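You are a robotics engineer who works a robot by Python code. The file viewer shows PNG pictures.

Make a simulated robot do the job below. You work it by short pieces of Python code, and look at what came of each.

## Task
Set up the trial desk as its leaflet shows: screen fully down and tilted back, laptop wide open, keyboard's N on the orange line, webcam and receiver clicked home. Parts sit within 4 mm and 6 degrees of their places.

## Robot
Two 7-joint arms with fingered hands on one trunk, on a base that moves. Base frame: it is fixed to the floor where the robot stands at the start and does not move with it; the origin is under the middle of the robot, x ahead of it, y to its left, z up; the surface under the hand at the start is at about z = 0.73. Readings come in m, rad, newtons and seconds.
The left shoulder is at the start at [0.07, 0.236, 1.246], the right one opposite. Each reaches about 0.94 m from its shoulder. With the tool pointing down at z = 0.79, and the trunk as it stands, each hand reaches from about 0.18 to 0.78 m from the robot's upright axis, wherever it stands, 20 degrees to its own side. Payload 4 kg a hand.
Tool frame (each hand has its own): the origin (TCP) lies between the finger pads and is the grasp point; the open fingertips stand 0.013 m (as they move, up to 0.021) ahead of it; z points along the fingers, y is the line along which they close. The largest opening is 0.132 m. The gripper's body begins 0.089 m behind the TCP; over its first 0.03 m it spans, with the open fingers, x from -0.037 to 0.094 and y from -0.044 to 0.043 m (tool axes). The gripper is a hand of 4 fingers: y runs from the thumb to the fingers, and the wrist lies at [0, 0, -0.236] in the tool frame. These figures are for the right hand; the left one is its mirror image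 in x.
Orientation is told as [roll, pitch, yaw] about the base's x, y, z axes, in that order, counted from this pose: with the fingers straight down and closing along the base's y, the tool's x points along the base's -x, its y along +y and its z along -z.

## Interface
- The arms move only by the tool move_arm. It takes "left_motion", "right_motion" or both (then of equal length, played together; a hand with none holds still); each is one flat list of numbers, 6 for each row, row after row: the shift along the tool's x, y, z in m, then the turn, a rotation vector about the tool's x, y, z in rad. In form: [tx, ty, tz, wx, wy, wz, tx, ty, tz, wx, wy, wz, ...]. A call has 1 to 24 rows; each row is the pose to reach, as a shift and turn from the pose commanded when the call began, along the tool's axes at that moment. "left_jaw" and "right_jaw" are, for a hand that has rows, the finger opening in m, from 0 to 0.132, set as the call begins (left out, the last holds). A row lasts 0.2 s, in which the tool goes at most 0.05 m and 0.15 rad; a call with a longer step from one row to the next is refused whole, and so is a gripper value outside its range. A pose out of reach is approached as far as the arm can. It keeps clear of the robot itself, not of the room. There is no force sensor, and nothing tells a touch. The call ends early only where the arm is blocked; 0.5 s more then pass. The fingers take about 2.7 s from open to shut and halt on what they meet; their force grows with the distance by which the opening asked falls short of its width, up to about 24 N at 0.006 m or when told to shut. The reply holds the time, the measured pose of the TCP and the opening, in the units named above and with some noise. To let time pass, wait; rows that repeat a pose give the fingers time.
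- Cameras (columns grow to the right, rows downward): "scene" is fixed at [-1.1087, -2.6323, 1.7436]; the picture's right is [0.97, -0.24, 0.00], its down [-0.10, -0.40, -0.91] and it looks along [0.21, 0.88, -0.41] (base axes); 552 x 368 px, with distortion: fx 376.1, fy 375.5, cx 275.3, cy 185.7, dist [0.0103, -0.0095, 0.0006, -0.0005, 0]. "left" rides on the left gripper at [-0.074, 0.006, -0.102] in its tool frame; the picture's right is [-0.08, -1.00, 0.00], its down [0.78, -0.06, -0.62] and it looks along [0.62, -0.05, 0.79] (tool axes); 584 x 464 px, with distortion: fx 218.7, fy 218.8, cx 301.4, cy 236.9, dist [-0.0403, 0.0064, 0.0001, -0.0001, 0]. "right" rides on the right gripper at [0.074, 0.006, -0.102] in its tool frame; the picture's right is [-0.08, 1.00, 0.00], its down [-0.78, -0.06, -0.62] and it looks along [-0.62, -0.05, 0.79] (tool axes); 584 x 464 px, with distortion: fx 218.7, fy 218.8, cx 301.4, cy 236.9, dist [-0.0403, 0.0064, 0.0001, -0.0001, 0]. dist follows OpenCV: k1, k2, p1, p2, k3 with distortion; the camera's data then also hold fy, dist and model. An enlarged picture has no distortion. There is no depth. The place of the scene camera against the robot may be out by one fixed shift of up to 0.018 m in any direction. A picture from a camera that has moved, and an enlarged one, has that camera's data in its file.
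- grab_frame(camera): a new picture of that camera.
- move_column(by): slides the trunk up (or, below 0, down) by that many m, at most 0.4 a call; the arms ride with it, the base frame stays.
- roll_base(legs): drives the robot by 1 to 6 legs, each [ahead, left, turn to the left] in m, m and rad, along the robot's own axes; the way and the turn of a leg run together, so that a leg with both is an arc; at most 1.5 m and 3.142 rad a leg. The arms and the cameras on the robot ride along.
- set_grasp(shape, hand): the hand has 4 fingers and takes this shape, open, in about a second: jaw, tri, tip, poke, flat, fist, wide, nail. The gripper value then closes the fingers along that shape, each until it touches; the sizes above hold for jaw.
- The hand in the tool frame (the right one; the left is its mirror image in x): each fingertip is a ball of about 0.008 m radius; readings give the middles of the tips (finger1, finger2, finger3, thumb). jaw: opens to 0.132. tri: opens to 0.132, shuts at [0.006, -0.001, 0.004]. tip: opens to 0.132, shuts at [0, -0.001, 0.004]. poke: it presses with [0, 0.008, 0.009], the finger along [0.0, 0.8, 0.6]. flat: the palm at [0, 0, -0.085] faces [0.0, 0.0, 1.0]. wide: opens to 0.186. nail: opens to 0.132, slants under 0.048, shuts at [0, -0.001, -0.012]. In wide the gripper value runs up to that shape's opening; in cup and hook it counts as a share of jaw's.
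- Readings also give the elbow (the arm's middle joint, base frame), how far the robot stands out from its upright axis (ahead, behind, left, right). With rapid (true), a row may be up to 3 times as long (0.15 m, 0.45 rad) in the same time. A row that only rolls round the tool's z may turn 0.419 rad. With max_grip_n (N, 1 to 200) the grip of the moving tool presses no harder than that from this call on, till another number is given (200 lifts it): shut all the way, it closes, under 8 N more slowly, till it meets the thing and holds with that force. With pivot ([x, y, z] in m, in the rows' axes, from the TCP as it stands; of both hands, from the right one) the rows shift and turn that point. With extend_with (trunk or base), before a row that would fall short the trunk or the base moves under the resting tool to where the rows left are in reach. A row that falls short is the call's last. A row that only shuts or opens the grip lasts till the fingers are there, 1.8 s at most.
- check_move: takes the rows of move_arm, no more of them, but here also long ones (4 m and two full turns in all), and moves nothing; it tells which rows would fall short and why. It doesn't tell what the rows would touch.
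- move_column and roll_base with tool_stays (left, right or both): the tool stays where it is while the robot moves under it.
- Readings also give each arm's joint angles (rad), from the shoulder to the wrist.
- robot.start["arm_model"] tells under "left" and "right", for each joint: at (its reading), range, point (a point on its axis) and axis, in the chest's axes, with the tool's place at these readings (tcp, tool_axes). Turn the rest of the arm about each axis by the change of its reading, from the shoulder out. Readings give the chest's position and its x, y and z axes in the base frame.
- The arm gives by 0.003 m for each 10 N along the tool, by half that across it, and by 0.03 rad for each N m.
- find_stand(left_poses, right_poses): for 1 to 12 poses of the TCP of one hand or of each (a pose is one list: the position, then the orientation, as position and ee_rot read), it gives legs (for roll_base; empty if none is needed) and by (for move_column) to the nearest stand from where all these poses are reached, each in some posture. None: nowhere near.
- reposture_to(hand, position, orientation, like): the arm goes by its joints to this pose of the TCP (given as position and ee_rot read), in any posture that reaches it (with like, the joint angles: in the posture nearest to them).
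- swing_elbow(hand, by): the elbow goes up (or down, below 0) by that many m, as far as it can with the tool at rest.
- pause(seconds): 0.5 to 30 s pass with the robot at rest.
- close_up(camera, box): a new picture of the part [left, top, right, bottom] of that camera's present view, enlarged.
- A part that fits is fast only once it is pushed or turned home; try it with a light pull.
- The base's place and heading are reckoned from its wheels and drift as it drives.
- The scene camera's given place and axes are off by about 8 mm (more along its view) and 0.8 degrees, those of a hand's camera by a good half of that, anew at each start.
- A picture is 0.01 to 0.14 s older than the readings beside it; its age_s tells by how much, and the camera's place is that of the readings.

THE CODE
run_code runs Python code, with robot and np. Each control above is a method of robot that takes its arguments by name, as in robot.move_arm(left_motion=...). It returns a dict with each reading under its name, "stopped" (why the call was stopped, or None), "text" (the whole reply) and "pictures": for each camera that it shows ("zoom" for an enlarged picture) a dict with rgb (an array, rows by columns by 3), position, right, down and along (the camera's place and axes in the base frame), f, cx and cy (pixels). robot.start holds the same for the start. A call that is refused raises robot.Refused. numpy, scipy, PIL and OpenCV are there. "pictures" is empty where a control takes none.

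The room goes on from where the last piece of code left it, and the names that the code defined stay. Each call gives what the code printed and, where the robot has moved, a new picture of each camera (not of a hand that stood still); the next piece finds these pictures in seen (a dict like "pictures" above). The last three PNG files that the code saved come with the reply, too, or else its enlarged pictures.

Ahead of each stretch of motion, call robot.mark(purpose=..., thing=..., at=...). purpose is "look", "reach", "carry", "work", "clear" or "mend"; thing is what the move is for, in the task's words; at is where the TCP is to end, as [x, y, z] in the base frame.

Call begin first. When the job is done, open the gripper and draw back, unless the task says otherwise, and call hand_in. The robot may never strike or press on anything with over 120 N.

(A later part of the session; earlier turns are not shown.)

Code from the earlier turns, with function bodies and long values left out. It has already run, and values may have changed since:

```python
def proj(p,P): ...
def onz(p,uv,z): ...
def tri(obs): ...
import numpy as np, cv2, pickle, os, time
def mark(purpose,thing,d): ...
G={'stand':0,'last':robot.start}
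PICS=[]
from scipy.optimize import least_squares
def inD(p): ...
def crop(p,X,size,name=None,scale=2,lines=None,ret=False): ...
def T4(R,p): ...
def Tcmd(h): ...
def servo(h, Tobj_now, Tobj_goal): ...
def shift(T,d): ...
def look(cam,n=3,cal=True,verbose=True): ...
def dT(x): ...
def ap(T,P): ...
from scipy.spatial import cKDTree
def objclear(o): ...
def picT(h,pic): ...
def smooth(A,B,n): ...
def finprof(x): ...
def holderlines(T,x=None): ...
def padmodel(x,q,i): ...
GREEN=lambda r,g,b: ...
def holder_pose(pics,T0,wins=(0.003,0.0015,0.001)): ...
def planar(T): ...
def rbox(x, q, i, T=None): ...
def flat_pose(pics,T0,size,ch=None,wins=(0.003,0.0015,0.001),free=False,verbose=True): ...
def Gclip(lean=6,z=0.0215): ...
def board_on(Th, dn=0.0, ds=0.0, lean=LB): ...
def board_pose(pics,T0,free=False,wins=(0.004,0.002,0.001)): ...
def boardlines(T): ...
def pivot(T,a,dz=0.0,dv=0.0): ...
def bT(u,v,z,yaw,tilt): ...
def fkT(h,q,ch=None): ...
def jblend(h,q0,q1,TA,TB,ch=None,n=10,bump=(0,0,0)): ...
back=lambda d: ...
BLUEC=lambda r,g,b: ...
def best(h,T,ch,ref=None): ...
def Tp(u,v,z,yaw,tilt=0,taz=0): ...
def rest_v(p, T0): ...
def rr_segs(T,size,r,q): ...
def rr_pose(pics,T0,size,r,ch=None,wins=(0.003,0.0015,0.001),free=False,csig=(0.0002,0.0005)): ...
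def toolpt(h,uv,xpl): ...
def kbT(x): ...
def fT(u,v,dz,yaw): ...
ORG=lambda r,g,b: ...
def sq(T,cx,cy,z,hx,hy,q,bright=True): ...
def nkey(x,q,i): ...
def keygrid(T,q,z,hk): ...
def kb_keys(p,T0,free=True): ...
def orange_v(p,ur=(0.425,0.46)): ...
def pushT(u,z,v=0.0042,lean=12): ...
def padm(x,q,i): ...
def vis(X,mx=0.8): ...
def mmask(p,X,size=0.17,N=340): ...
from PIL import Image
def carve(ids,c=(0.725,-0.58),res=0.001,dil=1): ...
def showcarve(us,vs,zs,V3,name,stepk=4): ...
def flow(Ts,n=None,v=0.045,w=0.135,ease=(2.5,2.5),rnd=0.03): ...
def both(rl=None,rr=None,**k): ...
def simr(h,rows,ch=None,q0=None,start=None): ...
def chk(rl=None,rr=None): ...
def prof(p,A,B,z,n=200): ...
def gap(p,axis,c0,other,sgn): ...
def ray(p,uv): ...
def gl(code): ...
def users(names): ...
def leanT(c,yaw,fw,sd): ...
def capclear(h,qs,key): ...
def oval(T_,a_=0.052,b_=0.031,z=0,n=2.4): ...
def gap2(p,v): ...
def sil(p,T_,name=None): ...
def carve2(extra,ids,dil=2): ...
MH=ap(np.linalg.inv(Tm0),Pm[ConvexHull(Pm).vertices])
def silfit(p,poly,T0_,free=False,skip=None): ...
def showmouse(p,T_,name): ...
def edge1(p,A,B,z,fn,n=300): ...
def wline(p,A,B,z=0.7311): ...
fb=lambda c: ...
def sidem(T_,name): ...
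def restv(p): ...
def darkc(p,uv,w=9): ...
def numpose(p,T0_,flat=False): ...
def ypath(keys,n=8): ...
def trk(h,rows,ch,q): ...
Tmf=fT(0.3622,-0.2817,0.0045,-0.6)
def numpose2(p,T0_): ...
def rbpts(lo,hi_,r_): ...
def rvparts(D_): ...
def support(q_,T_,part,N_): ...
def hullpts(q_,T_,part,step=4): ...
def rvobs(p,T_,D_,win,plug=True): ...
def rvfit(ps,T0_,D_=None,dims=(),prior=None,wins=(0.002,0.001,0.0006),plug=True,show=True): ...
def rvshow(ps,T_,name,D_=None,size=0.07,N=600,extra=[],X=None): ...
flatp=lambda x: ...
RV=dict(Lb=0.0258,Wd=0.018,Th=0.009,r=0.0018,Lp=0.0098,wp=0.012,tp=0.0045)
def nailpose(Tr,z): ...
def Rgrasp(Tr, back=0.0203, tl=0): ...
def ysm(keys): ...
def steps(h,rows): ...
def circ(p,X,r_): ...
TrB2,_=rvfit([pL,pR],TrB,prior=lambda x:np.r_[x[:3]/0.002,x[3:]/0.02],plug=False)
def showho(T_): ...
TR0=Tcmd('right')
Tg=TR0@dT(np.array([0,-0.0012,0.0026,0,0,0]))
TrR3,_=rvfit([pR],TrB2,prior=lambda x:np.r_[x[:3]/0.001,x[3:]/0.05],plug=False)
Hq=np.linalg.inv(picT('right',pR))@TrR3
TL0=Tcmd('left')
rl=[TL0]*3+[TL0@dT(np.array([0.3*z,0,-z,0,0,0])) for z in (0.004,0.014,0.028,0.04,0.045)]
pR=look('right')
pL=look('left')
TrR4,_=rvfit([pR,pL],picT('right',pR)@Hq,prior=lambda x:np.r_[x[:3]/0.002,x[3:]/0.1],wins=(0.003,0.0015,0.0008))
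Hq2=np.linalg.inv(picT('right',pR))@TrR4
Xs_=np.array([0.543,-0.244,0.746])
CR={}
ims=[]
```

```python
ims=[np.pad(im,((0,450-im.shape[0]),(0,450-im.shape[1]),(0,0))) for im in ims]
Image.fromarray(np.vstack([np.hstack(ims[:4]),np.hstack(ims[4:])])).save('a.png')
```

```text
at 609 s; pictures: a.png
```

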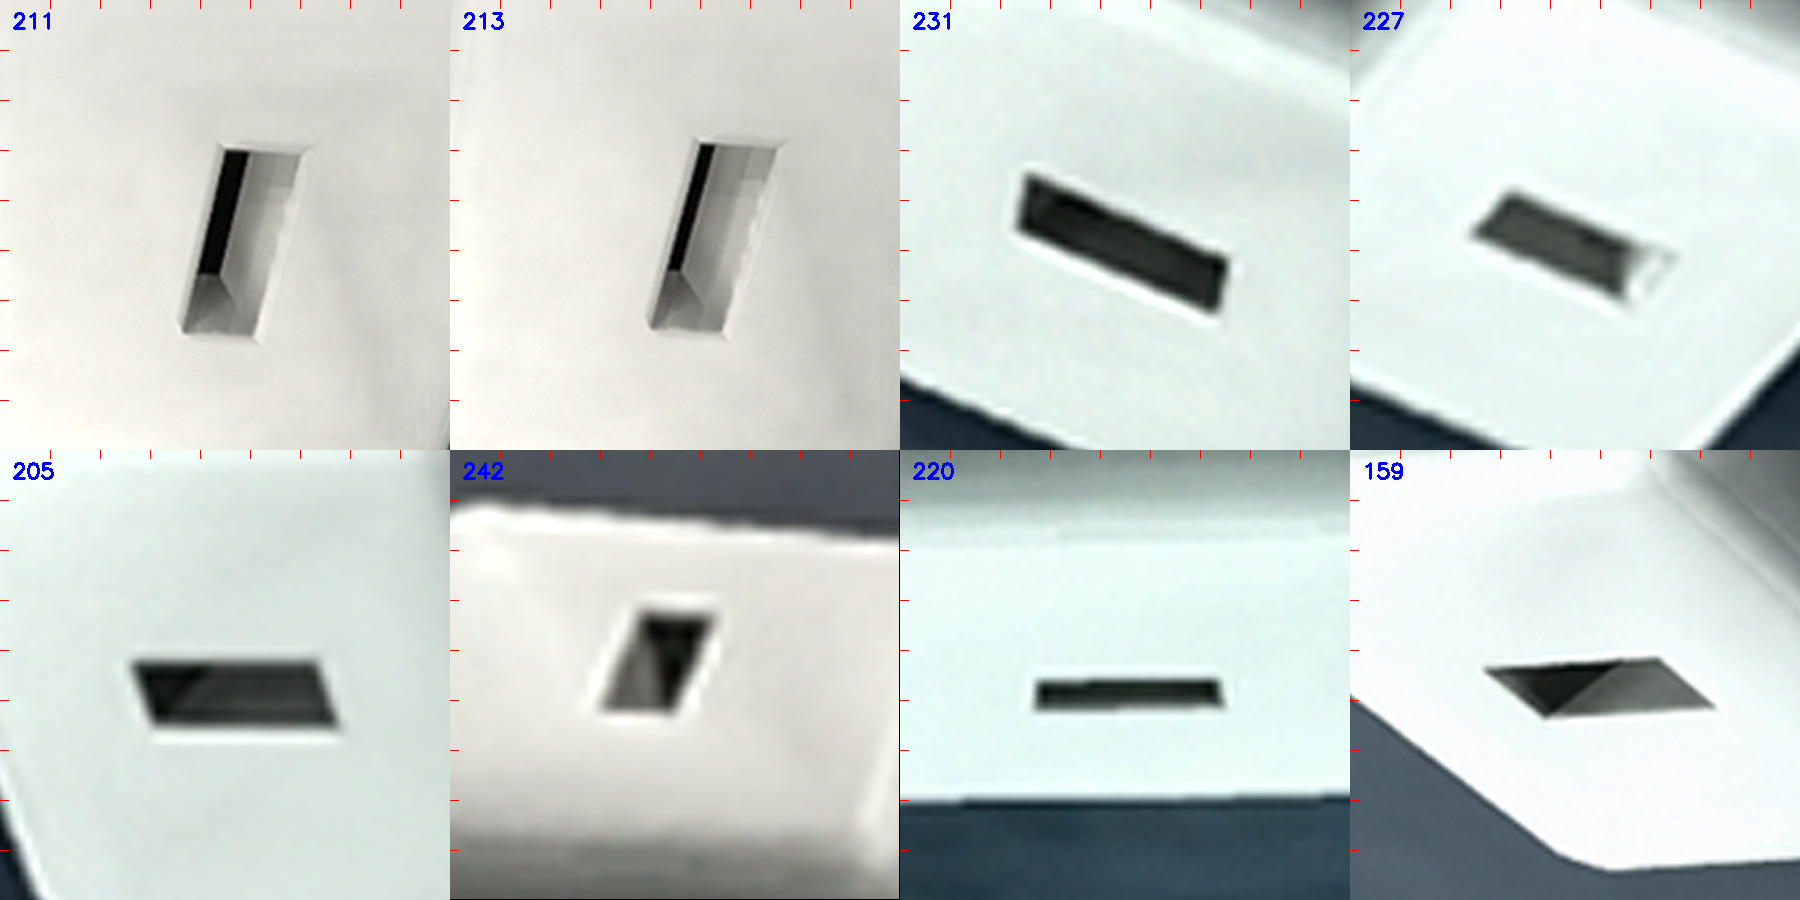

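```python
CN={211:[(225,149),(302,153),(255,336),(182,332)],213:[(250,143),(327,147),(273,332),(199,328)],231:[(127,172),(330,259),(319,317),(115,227)],205:[(131,210),(318,210),(341,281),(153,277)],242:[(188,160),(269,162),(225,264),(149,262)],220:[(137,232),(319,229),(326,258),(134,261)],159:[(133,218),(309,207),(366,259),(195,268)]}
X_,e_=tri([(CR[i],np.mean(c,0)) for i,c in CN.items()]); print(np.round(X_,4),np.round(e_,4))
for i,c in CN.items():
    P_=np.array([onz(CR[i],x,X_[2]) for x in c]); rc=cv2.minAreaRect((P_[:,:2]*1000).astype(np.float32)); print(i,np.round(P_.mean(0),4),np.round(rc[1],2),round(rc[2],1))
XSL=X_
```

```text
[ 0.5445 -0.2441  0.7464] [0.0009 0.001  0.0003 0.0005 0.0005 0.0004 0.0007]
211 [ 0.5442 -0.2452  0.7464] [ 5.08 12.51] 0.3
213 [ 0.5456 -0.2447  0.7464] [ 5.17 12.64] 0.6
231 [ 0.5442 -0.2437  0.7464] [12.66  4.85] 89.0
205 [ 0.5442 -0.2435  0.7464] [12.41  5.18] 88.7
242 [ 0.5442 -0.2447  0.7464] [ 5.2  12.95] 1.1
220 [ 0.5453 -0.2437  0.7464] [12.68  4.55] 89.7
159 [ 0.544  -0.2427  0.7464] [12.24  4.96] 89.5
at 609 s; pictures: none, as the robot has not moved
```

```python
def Tsock(X,h): return T4(np.array([[0,0,1.],[0,1,0],[-1,0,0]]),np.array([X[0],X[1],X[2]+h+RV['Lp']]))
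TRh=Tsock(XSL,0.008)@np.linalg.inv(Hq2); print(np.round(TRh,4))
TR0=Tcmd('right')
kr=ysm([(*TR0[:3,3],180,20,90),(0.42,-0.06,0.905,150,12,90),(0.52,-0.22,0.85,103,3,90),(TRh[0,3],TRh[1,3],0.805,91.6,0,0)]); kr[0]=TR0; kr[-1]=shift(TRh,(0,0,0.02)); kr.append(TRh)
rr=flow(kr,n=17,rnd=0.02); qr=simr('right',rr); print(steps('right',rr))
fr=np.array([[x,0.095,0.008] for x in (-0.03,0.03)]+[[0,0,0.032],[0,-0.08,-0.05]]); oo=np.array([ap(T_,fr) for T_ in rr]); print(objclear(oo)); print('mouse',cKDTree(ap(Tmf,np.array([(1-t)*a_+t*b_ for a_ in MH[::3] for b_ in MH[::3] for t in (0,0.3,0.5)]))).query(oo.reshape(-1,3))[0].min())
chk(None,rr)
```

```text
[[-0.0277 -0.9996 -0.0028  0.5434]
 [-0.9996  0.0277  0.0084 -0.244 ]
 [-0.0083  0.0031 -1.      0.7847]
 [ 0.      0.      0.      1.    ]]
right rows 17 worst 0.0000 margin 0.29 [ 1.31  0.68 -1.82  1.6  -1.16 -0.2  -0.65] elbow [ 0.39 -0.45  1.21]
  clearance {'screen': (0.066, 'hand'), 'numpad': (0.114, 'cam'), 'board': (0.116, 'box')}
(np.float64(0.0329), np.float64(0.1177))
{'screen': 0.036, 'column': 0.228, 'leaflet': 0.208, 'laptop': 0.229, 'numpad': 0.066, 'holder': 0.102, 'board': 0.079, 'stand': 0.257}
mouse 0.04457256684247386
every row is in reach
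right fingertips at the last pose, as now bent (base frame): [[0.508, -0.13, 0.784], [0.577, -0.091, 0.78], [0.505, -0.083, 0.781], [0.598, -0.086, 0.781]]
at 609 s; pictures: scene
```

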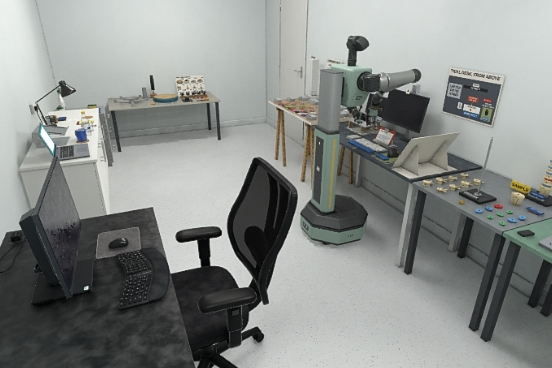

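```python
mark('carry','receiver',(0.5434,-0.244,0.767))
r=both(None,rr,force=22)
pR=look('right'); pL=look('left'); print(np.round(G['last']['right_fingertips'],4),G['last']['right_grip_width'])
Tr5,_=rvfit([pR],picT('right',pR)@Hq2,prior=lambda x:np.r_[x[:3]/0.0004,x[3:]/0.02]); print(np.round(np.linalg.inv(picT('right',pR))@Tr5,4))
def slotl(X,a_=0.00255,b_=0.0063): return [np.array(X)+np.array([[-a_,-b_,0],[a_,-b_,0],[a_,b_,0],[-a_,b_,0],[-a_,-b_,0]])]
rvshow([pR,pL],Tr5,'a.png',size=0.07,N=900,extra=slotl(XSL),X=XSL+[0,0,0.012])
```

```text
right t=612.7 desk=[ 0.5436 -0.2428  0.7841] err_mm=[-0.1  1.3 -0.6] err_mrad=[-1. -1. -1.] grip=0.0047 j=[ 1.54  0.61 -2.17  1.66 -0.95 -0.08 -0.52] elbow=[ 0.41 -0.43  1.26]
pic 243 right n 20 ['holdu1', 'holdv0', 'padu1'] e [ 0.9  0.4  1.1 -1.   0.6  0.1] stand [252.   -0.9  12. ] z 0.7310
pic 244 left n 23 ['holdu0', 'holdv1', 'numv0', 'orange', 'padu1'] e [-0.4 -0.3  0.6 -0.  -0.3  0.2] stand [251.9  -0.9  12.1] z 0.7310
[[ 0.0232  0.0798  0.0044]
 [ 0.0003  0.0081  0.0052]
 [-0.0232  0.0778  0.0035]
 [ 0.0001 -0.0115  0.003 ]] 0.0047
  recv [ 0.5444 -0.242   0.7658] [23.7 89.1 23.8] n [66] {} sd mm [0.34 0.23 0.17]
[[-0.0005 -0.9995 -0.0322 -0.    ]
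 [-0.016   0.0322 -0.9994 -0.0011]
 [ 0.9999 -0.     -0.016   0.0206]
 [ 0.      0.      0.      1.    ]]
at 613 s; pictures: scene, right, z.png, a.png
```

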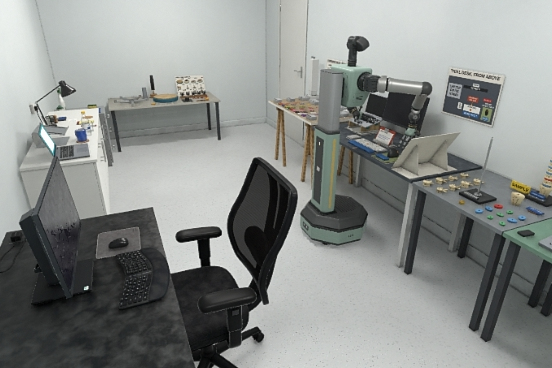

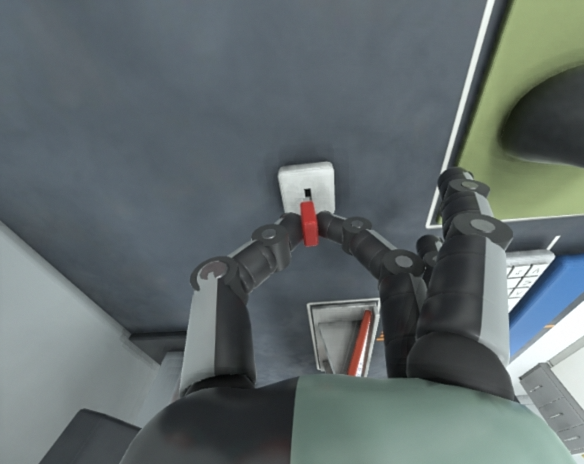

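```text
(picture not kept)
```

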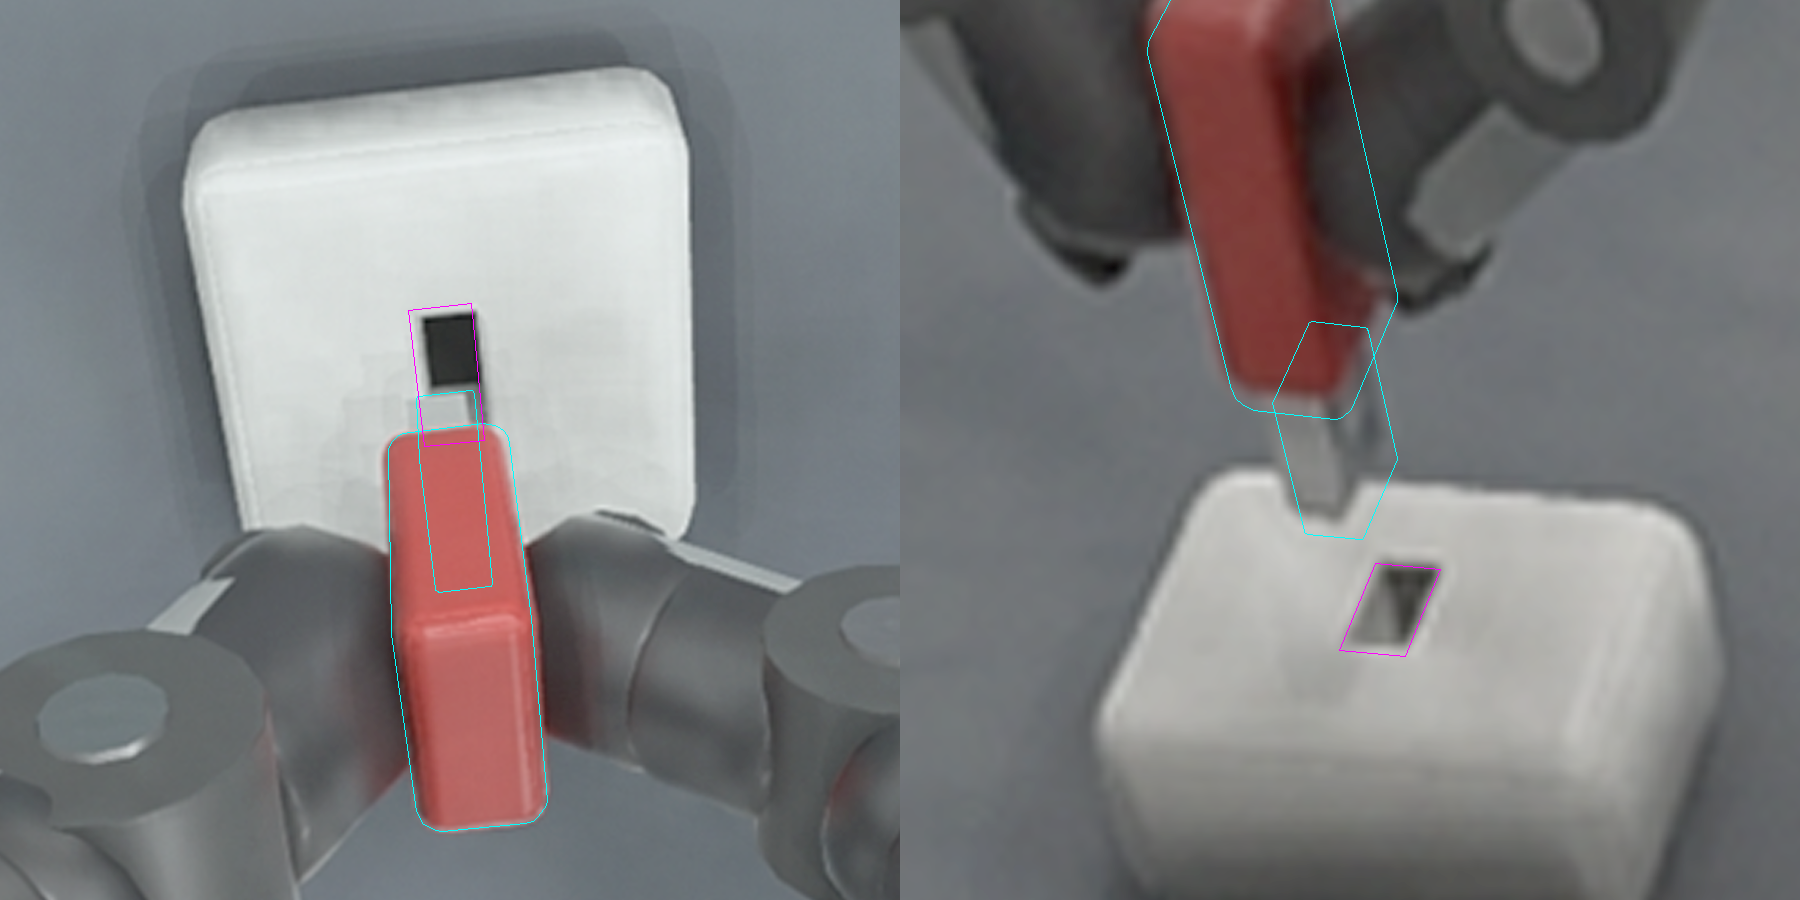

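```python
def zq(p,X,half=24,n=4):
    q_=dict(inD(p)); uv=proj(q_,np.array(X,float)); xn=(uv-[q_['cx'],q_['cy']])/q_['f']; r2=(xn**2).sum(); xd=xn*(1-0.0403*r2+0.0064*r2*r2); c=xd*218.7+[301.4,236.9]
    box=[int(c[0]-half*1.26),int(c[1]-half),int(c[0]+half*1.26),int(c[1]+half)]; acc=[]
    for k in range(n): z=robot.close_up(camera=p['cam'],box=box)['pictures']['zoom']; acc.append(np.asarray(z['rgb'],float))
    out={k:q_[k] for k in ('position','right','down','along')}; out.update(rgb=np.mean(acc,0),f=z['f'],cx=z['cx'],cy=z['cy']); out['dev']=np.degrees(np.arccos(np.clip(np.dot(z['along'],p['along']),-1,1))); return out
def zshow(zs_,name,T_=None,extra=[],s=2):
    ims=[]
    for z in zs_:
        im=np.asarray(z['rgb']); im=np.clip((im/max(np.percentile(im,99.5),1))**0.8*255,0,255).astype(np.uint8); im=cv2.resize(im,None,fx=s,fy=s,interpolation=cv2.INTER_CUBIC); pr=lambda P:np.round((proj(z,np.array(P))+0.5)*s-0.5).astype(np.int32)
        if T_ is not None:
            for part in rvparts(RV): cv2.polylines(im,[cv2.convexHull(pr(ap(T_,rbpts(*part))))],True,(0,255,255),1)
        for l in extra: cv2.polylines(im,[pr(l)],False,(255,0,255),1)
        ims.append(im)
    h_=max(i.shape[0] for i in ims); Image.fromarray(np.hstack([np.pad(i,((0,h_-i.shape[0]),(0,0),(0,0))) for i in ims])).save(name)
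zR=zq(pR,XSL+[0,0,0.008],half=22); zL=zq(pL,XSL+[0,0,0.008],half=14); print(zR['rgb'].shape,zR['f'],zR['dev'],zL['rgb'].shape,zL['f'],zL['dev'])
zshow([zR],'a.png'); zshow([zL],'b.png'); zshow([zR,zL],'c.png',Tr5,slotl(XSL),s=1.5)
```

```text
(462, 584, 3) 2273.0 0.4018072647019756 (462, 584, 3) 3162.3 0.0
at 613 s; pictures: a.png, b.png, c.png
```

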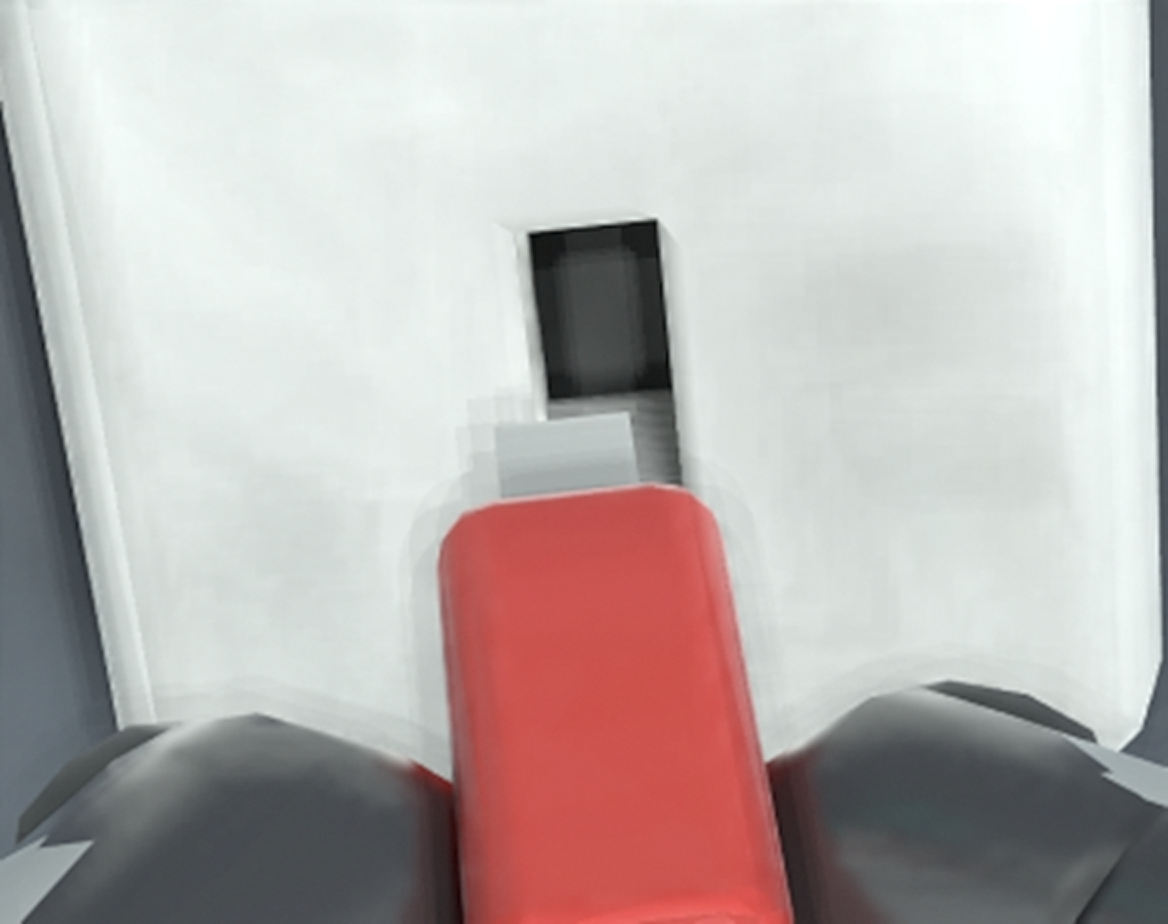

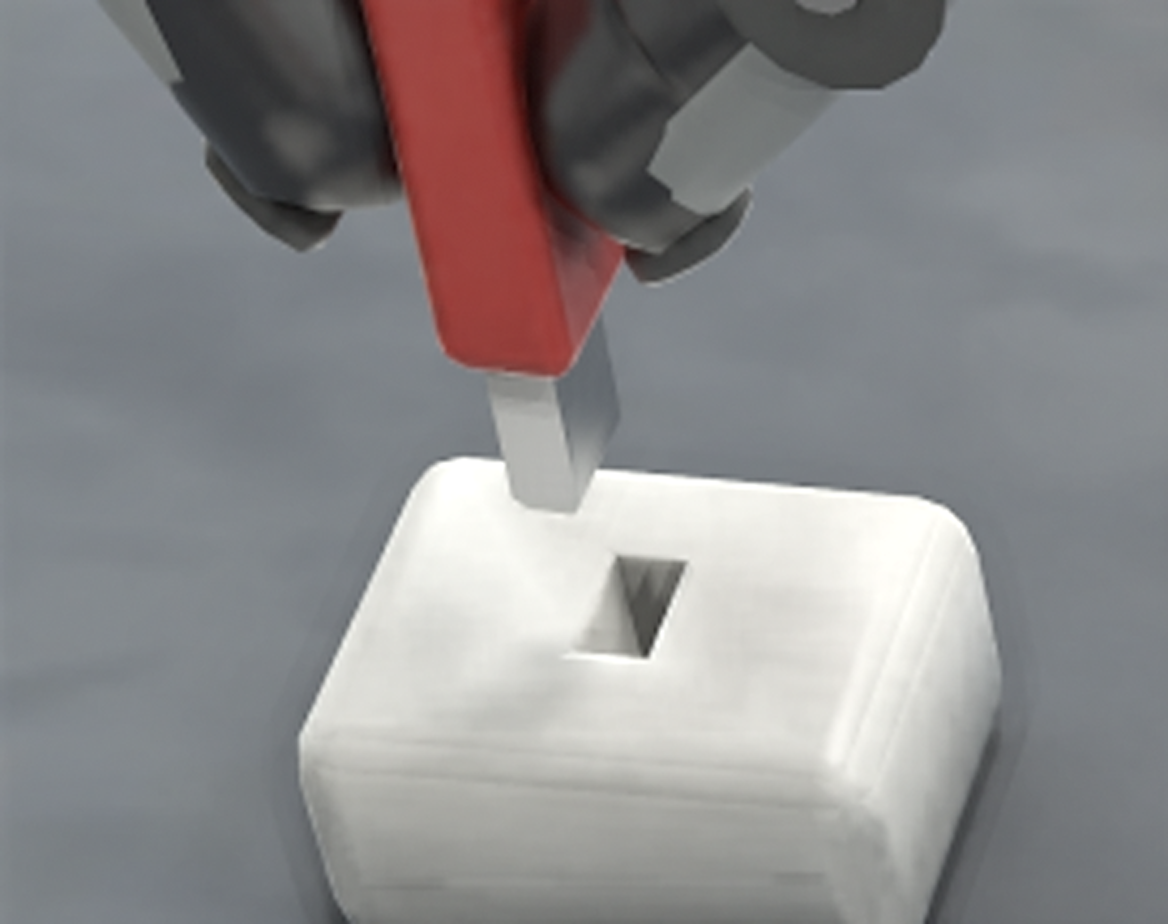

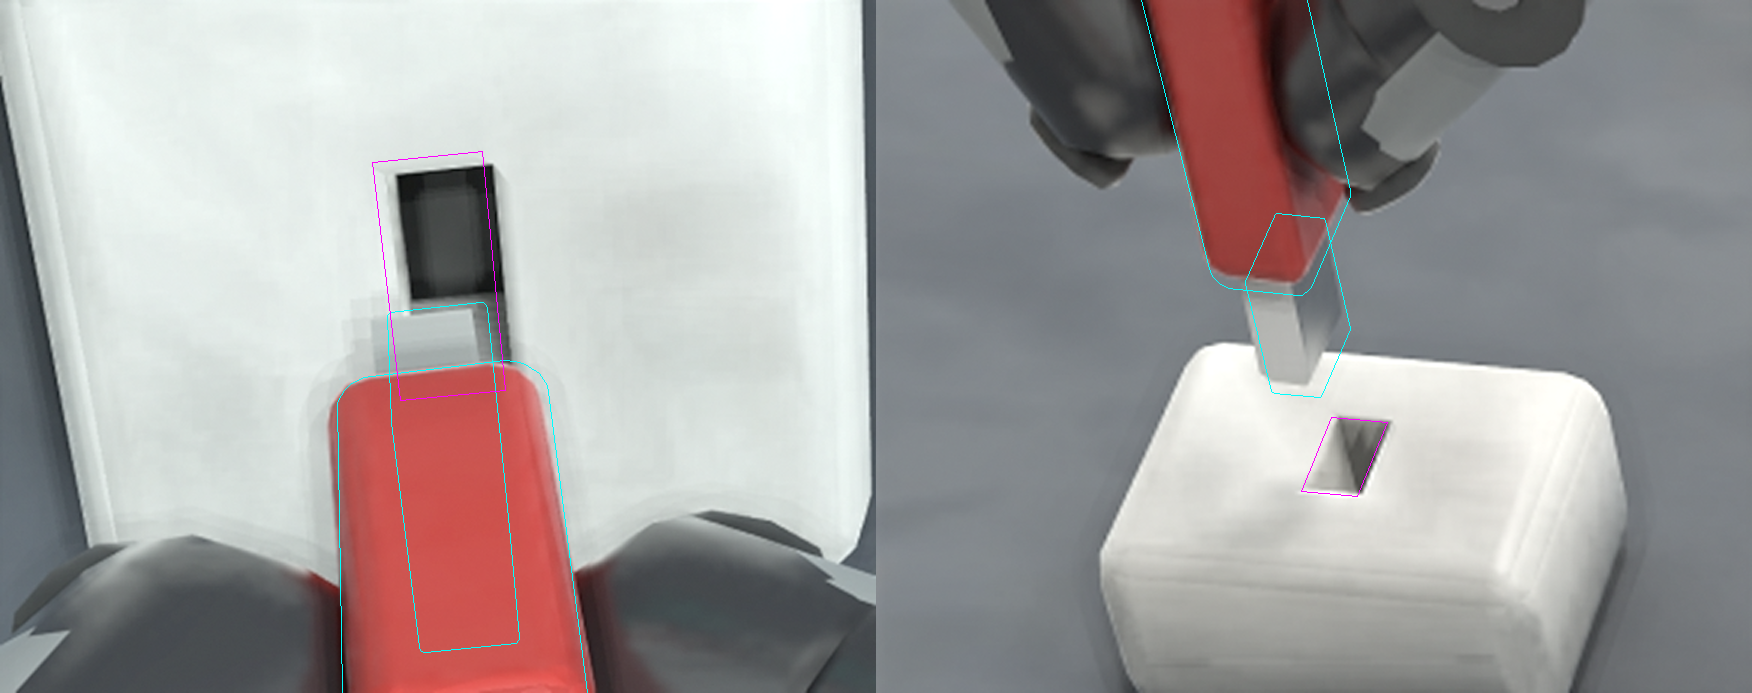

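```python
def U2(x,s=2): return (np.array(x,float)+0.5)/s-0.5
def align(z,pts,model):
    P_=np.array([onz(z,U2(x),0.7460) for x in pts]); d=(np.array(model)+XSL[:2]-P_[:,:2]).mean(0); z=dict(z); z['position']=z['position']+np.r_[d,0]; print('  slot',np.round(P_[:,:2],4).tolist(),'shift',np.round(d*1000,2)); return z
zRa=align(zR,[(528,233),(657,219)],[(0.0025,-0.0063),(-0.0025,-0.0063)])
zLa=align(zL,[(617,556),(686,561),(649,658),(573,654)],[(0.0025,-0.0063),(-0.0025,-0.0063),(-0.0025,0.0063),(0.0025,0.0063)])
def tipfit(zRa,zLa,pr_,pl_):
    def f(x):
        r_=[]
        for z,items in ((zRa,pr_),(zLa,pl_)):
            for uv,(a_,b_) in items: r_+=list(proj(z,XSL+x[:3]+[a_*x[3],b_*0.006,0])-U2(uv))
        return np.r_[r_,(x[3]-0.0022)/0.0002]
    s=least_squares(f,[0,0,0.008,0.0022],x_scale=0.001); print('tip - slot (mm)',np.round(s.x*1000,2),'rms px',round(float(np.sqrt(np.mean(s.fun**2))),2)); return s.x[:3]
dtip=tipfit(zRa,zLa,[((495,426),(1,-1)),((630,413),(-1,-1))],[((514,507),(1,1)),((578,514),(-1,1)),((622,420),(-1,-1))])
zR2=dict(zq(pR,ap(Tr5,np.array([[-0.008,0,0]]))[0],half=42)); zR2['position']=zRa['position']
zL2=dict(zq(pL,ap(Tr5,np.array([[-0.008,0,0]]))[0],half=14)); zL2['position']=zLa['position']
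Tr6,_=rvfit([zR2,zL2],Tr5,prior=lambda x:np.r_[x[:3]/0.003,x[3:]/0.1],wins=(0.0015,0.0008,0.0004)); print('tip',np.round((ap(Tr6,np.array([[RV['Lp'],0,0]]))[0]-XSL)*1000,2)); print(np.round(Tr6[:3,:3],3))
zshow([zR2,zL2],'c.png',Tr6,slotl(XSL),s=1.5)
```

```text
slot [[0.546, -0.2495], [0.5415, -0.2495]] shift [ 0.73 -0.91]
  slot [[0.5467, -0.2513], [0.5419, -0.2514], [0.5417, -0.2389], [0.5469, -0.2386]] shift [0.2  0.95]
tip - slot (mm) [1.41 1.52 9.94 2.25] rms px 0.51
  recv [ 0.5455 -0.2427  0.7659] [20.3 87.  20.9] n [52, 103] {} sd mm [0.04 0.06 0.04]
tip [1.48 1.56 9.7 ]
[[ 0.05  -0.011  0.999]
 [ 0.019  1.     0.01 ]
 [-0.999  0.018  0.05 ]]
at 613 s; pictures: c.png
```

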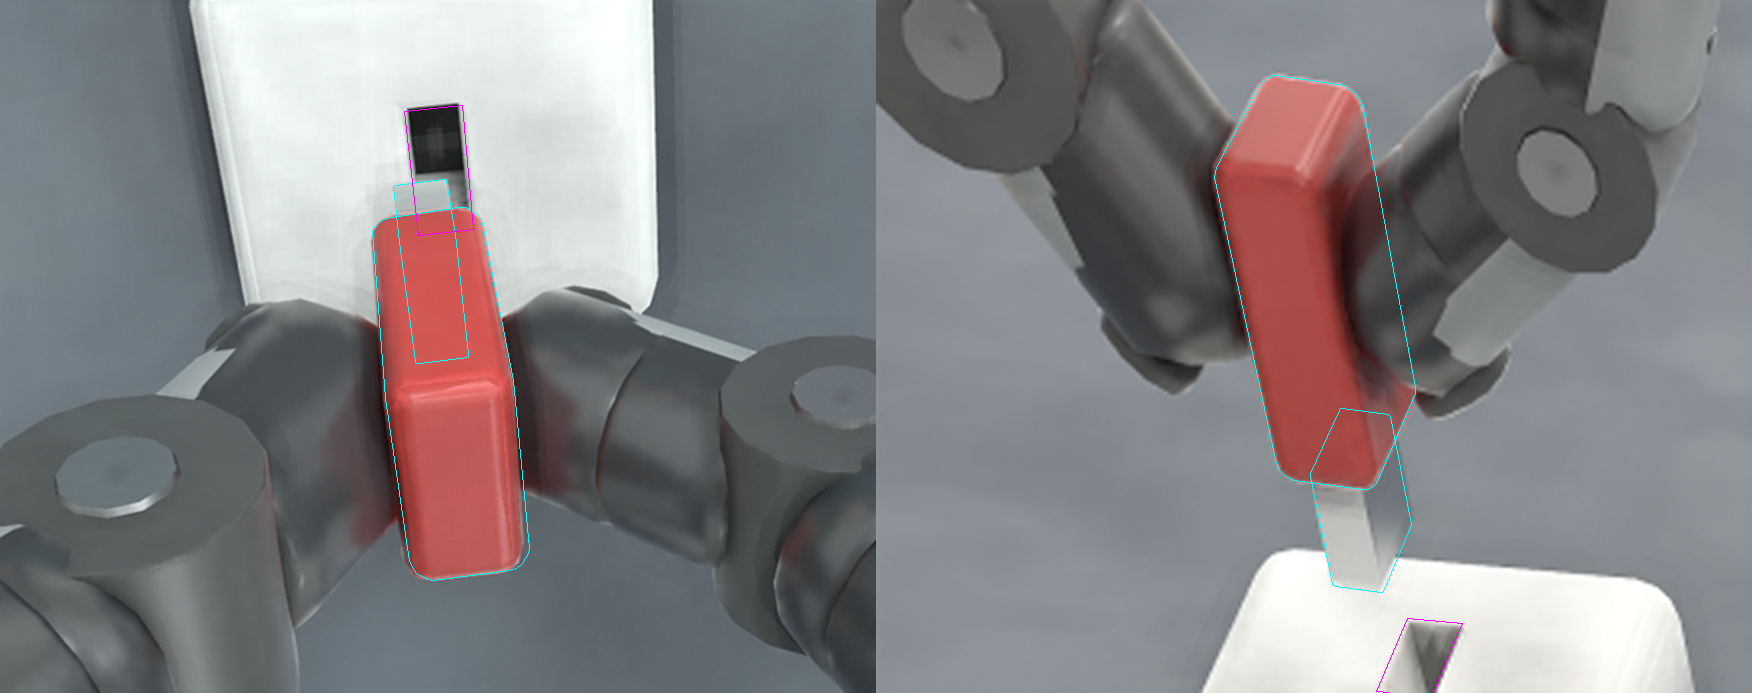

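```python
Tg=servo('right',Tr6,Tsock(XSL,0.002)); print(np.round(Tg[:3,3]-Tcmd('right')[:3,3],4))
Tc0=Tcmd('right'); rr=[smooth(Tc0,Tg,2)[0],shift(Tg,(0,0,0.002)),Tg]
mark('work','receiver',(Tg[0,3],Tg[1,3],0.767))
r=both(None,rr)
pR=look('right'); pL=look('left')
zR=zq(pR,XSL+[0,0,0.003],half=22); zL=zq(pL,XSL+[0,0,0.004],half=14)
zshow([zR],'a.png'); zshow([zL],'b.png')
```

```text
[-0.0001 -0.001  -0.0076]
right t=613.6 desk=[ 0.544  -0.2444  0.7767] err_mm=[ 0.6  0.7 -0.5] err_mrad=[ 3. -1.  2.] grip=0.0047 j=[ 1.52  0.57 -2.17  1.59 -0.98 -0.02 -0.52] elbow=[ 0.42 -0.42  1.26]
pic 245 right n 20 ['holdu1', 'holdv0', 'padu1'] e [ 0.8  0.   0.8 -0.3  0.4 -0.1] stand [251.8  -0.9  12. ] z 0.7310
pic 246 left n 23 ['holdu0', 'holdv1', 'numv0', 'orange', 'padu1'] e [-0.3 -0.4  0.7  0.  -0.2  0.1] stand [251.8  -0.9  12.1] z 0.7309
at 614 s; pictures: scene, right, z.png, a.png, b.png
```

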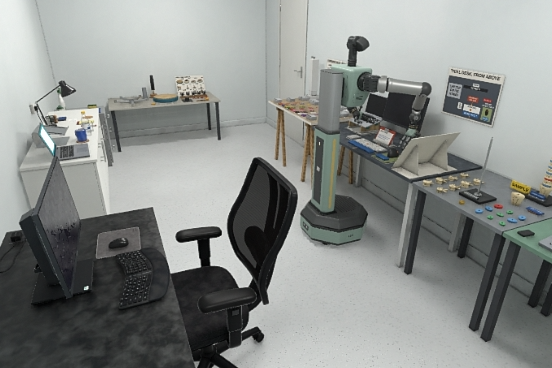

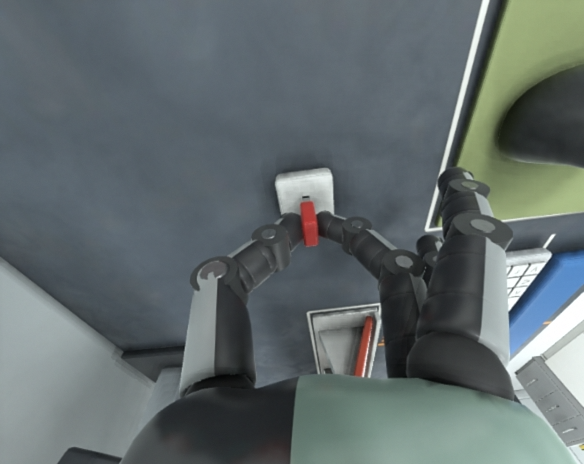

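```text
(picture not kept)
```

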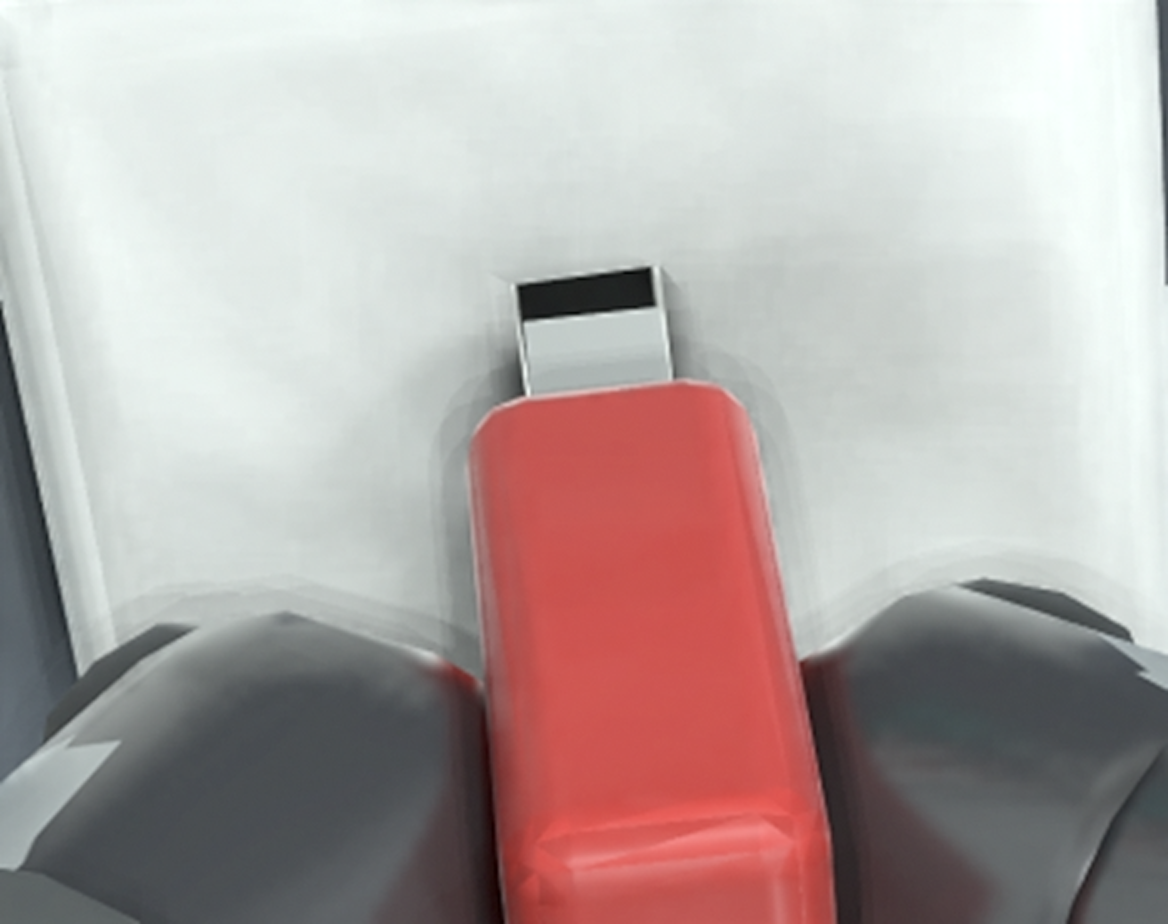

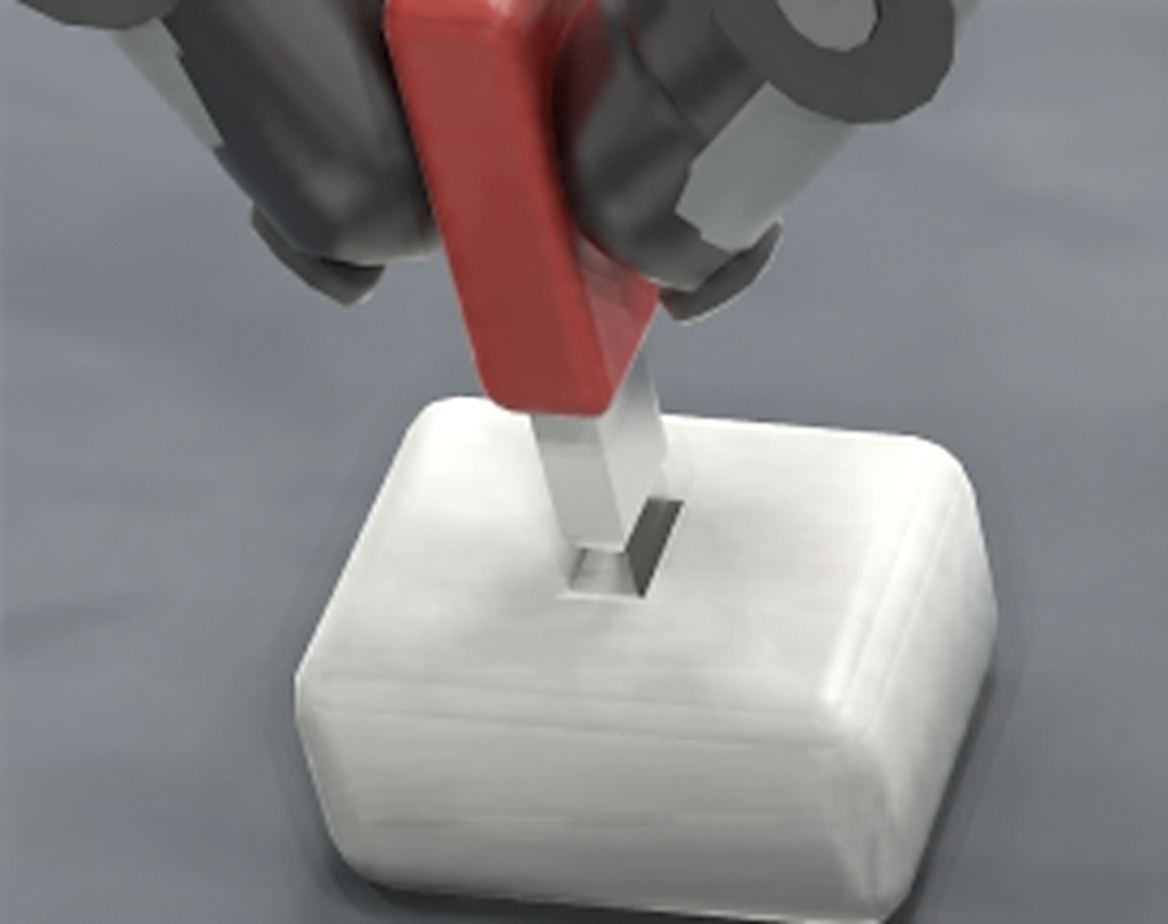

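```python
zRa=align(zR,[(515,284),(654,266)],[(0.0025,-0.0063),(-0.0025,-0.0063)])
zLa=align(zL,[(684,501),(644,597),(567,592)],[(-0.0025,-0.0063),(-0.0025,0.0063),(0.0025,0.0063)])
dtip=tipfit(zRa,zLa,[((523,321),(1,-1)),((662,308),(-1,-1))],[((563,545),(1,1)),((626,551),(-1,1)),((668,458),(-1,-1))])
Tr7=Tsock(XSL+dtip,0)
zR2=dict(zq(pR,ap(Tr7,np.array([[-0.008,0,0]]))[0],half=42)); zR2['position']=zRa['position']
zL2=dict(zq(pL,ap(Tr7,np.array([[-0.008,0,0]]))[0],half=14)); zL2['position']=zLa['position']
Tr7,_=rvfit([zR2,zL2],Tr7,prior=lambda x:np.r_[x[:3]/0.003,x[3:]/0.1],wins=(0.0015,0.0008,0.0004)); print('tip',np.round((ap(Tr7,np.array([[RV['Lp'],0,0]]))[0]-XSL)*1000,2)); print(np.round(Tr7[:3,:3],3))
```

```text
slot [[0.5462, -0.2495], [0.5415, -0.2495]] shift [ 0.62 -0.93]
  slot [[0.5418, -0.2513], [0.5418, -0.2388], [0.547, -0.2386]] shift [0.13 0.92]
tip - slot (mm) [-0.03 -0.29  2.53  2.26] rms px 1.11
  recv [ 0.5447 -0.2445  0.7585] [-1.3 89.6 -1.5] n [52, 111] {} sd mm [0.04 0.06 0.04]
tip [ 0.25 -0.41  2.32]
[[ 0.007  0.003  1.   ]
 [-0.     1.    -0.003]
 [-1.    -0.     0.007]]
at 614 s; pictures: 3395_zoom.png, 3396_zoom.png, 3397_zoom.png
```

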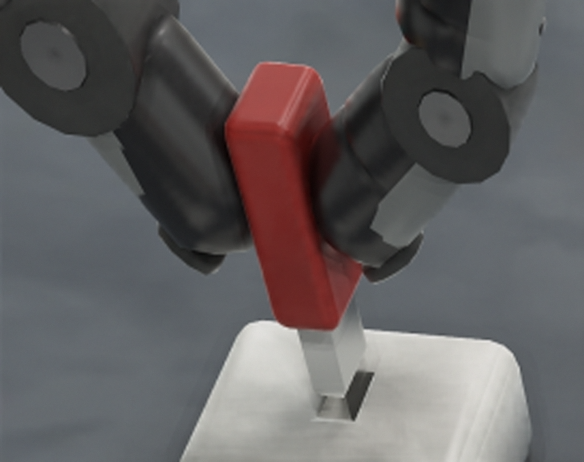

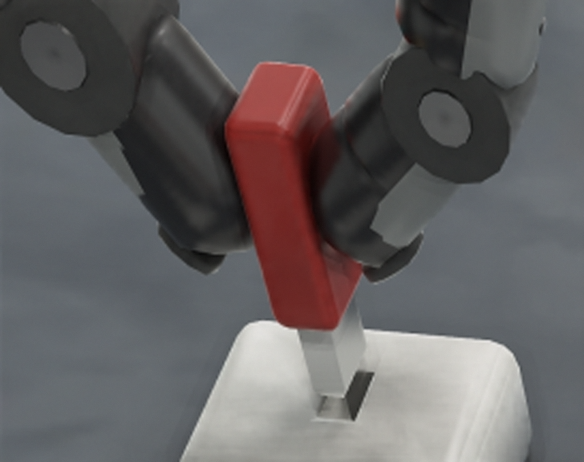

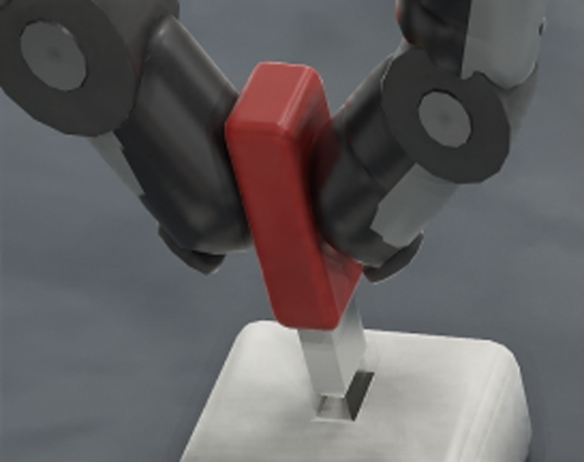

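```python
TI0=shift(Tcmd('right'),(-0.0001,0.0003,0))
r=both(None,[shift(TI0,(0,0,-z)) for z in (0.002,0.0045,0.0075)])
pR=look('right'); pL=look('left')
def rvnow(guess,name='c.png'):
    zR2=dict(zq(pR,ap(guess,np.array([[-0.008,0,0]]))[0],half=42)); zR2['position']=zR2['position']+[0.0006,-0.0009,0]
    zL2=dict(zq(pL,ap(guess,np.array([[-0.008,0,0]]))[0],half=14)); zL2['position']=zL2['position']+[0.00015,0.0009,0]
    T_,_=rvfit([zR2,zL2],guess,prior=lambda x:np.r_[x[:3]/0.003,x[3:]/0.1],wins=(0.003,0.0015,0.0008,0.0004),plug=False)
    print('tip',np.round((ap(T_,np.array([[RV['Lp'],0,0]]))[0]-XSL)*1000,2),'axis',np.round(T_[:3,0],3),'in hand',np.round((np.linalg.inv(picT('right',pR))@T_)[:3,3]*1000,1)); zshow([zR2,zL2],name,T_,s=1.5); return T_
Tr8=rvnow(shift(Tr7,(0,0,-0.007)))
```

```text
right t=614.5 desk=[ 0.5442 -0.2454  0.7692] err_mm=[ 1.3 -0.5 -0.5] err_mrad=[ 3. -1.  2.] grip=0.0046 j=[ 1.5   0.56 -2.17  1.57 -0.96 -0.02 -0.53] elbow=[ 0.42 -0.42  1.25]
pic 247 right n 19 ['holdu1', 'holdv0', 'padu1'] e [-0.2 -0.   1.6 -1.6  0.7 -1. ] stand [251.8  -0.8  12. ] z 0.7309
pic 248 left n 23 ['holdu0', 'holdv1', 'numv0', 'orange', 'padu1'] e [-0.3 -0.4  0.5  0.  -0.3  0.2] stand [251.7  -0.8  12. ] z 0.7309
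  recv [ 0.5442 -0.2443  0.7499] [16.9 88.9 16.8] n [51, 85] {} sd mm [0.04 0.11 0.05]
tip [-0.1  -0.18 -6.27] axis [ 0.019  0.006 -1.   ] in hand [ 0.5 -2.5 20.6]
at 615 s; pictures: scene, right, z.png, c.png
```

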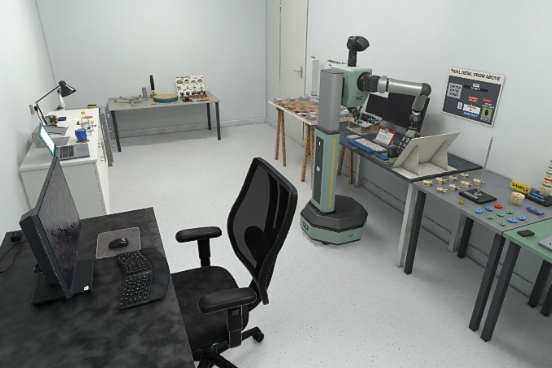

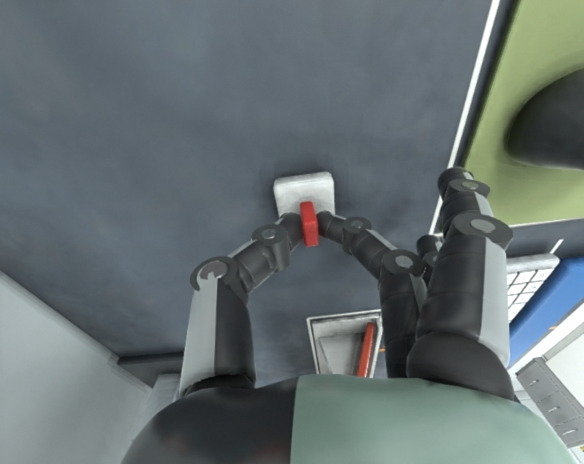

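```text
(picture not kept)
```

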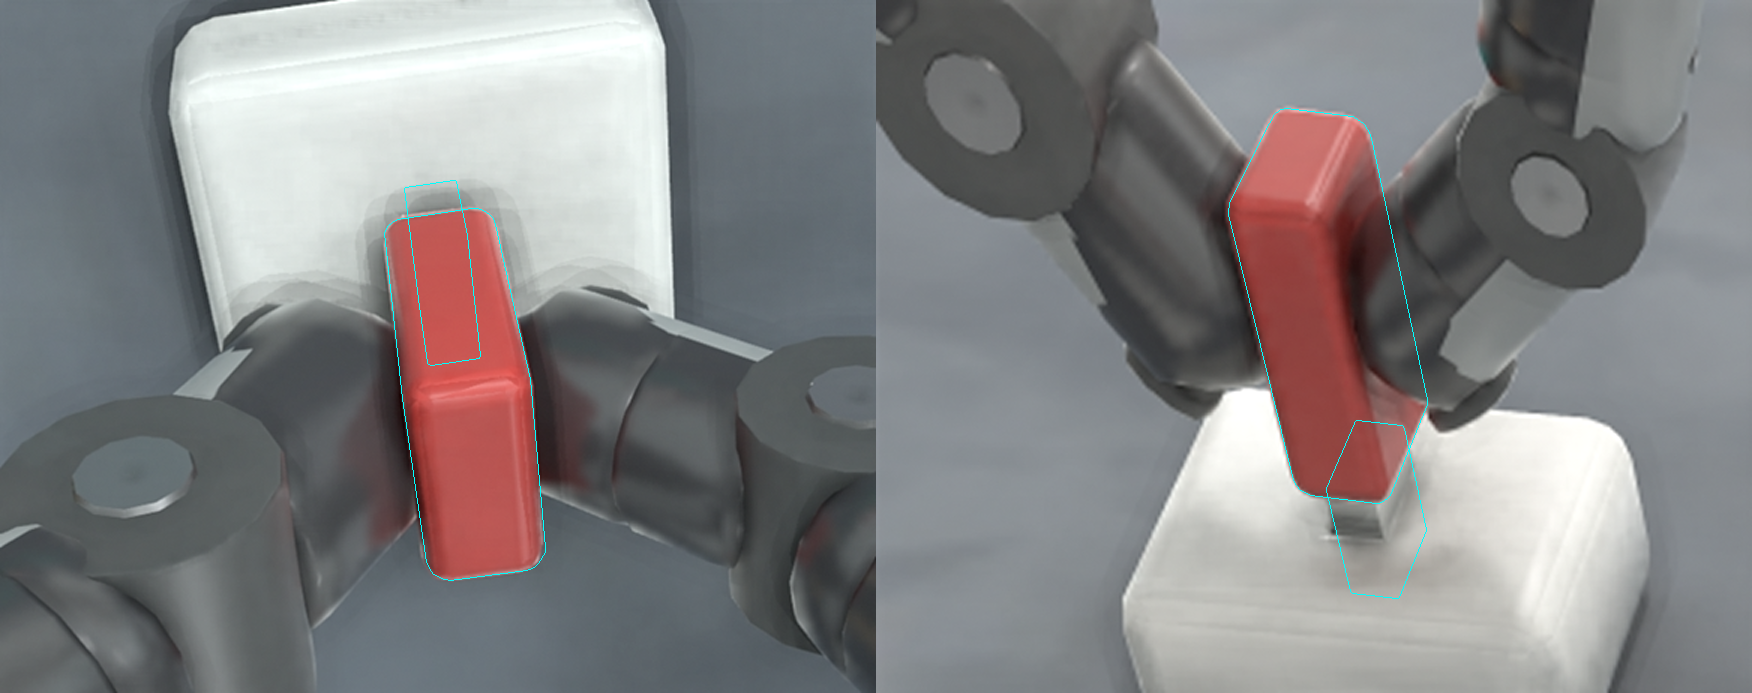

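```python
TI1=shift(Tcmd('right'),(0.0002,0.0002,0))
r=both(None,[shift(TI1,(0,0,-z)) for z in (0.002,0.0045,0.007,0.009,0.009)]); print(r['stopped'])
pR=look('right'); pL=look('left')
Tr9=rvnow(shift(Tr8,(0,0,-0.003)))
```

```text
right t=615.6 desk=[ 0.5448 -0.2439  0.7646] err_mm=[1.4 0.8 3.9] err_mrad=[ 3. -1.  3.] grip=0.0054 j=[ 1.49  0.55 -2.17  1.56 -0.96 -0.02 -0.54] elbow=[ 0.42 -0.42  1.25]
None
pic 249 right n 16 ['holdu1', 'holdv0', 'padu1'] e [ 1.2  0.2  0.3 -0.9  1.   0.8] stand [251.8  -0.7  12. ] z 0.7309
pic 250 left n 23 ['holdu0', 'holdv1', 'numv0', 'orange', 'padu1'] e [-0.4 -0.4  0.5  0.1 -0.3  0.2] stand [251.7  -0.7  12. ] z 0.7309
  recv [ 0.5446 -0.2439  0.7466] [38.3 88.7 38.9] n [45, 81] {} sd mm [0.06 0.12 0.05]
tip [ 0.31  0.29 -9.61] axis [ 0.018  0.015 -1.   ] in hand [ 0.7 -2.1 19.5]
at 616 s; pictures: scene, right, z.png, c.png
```

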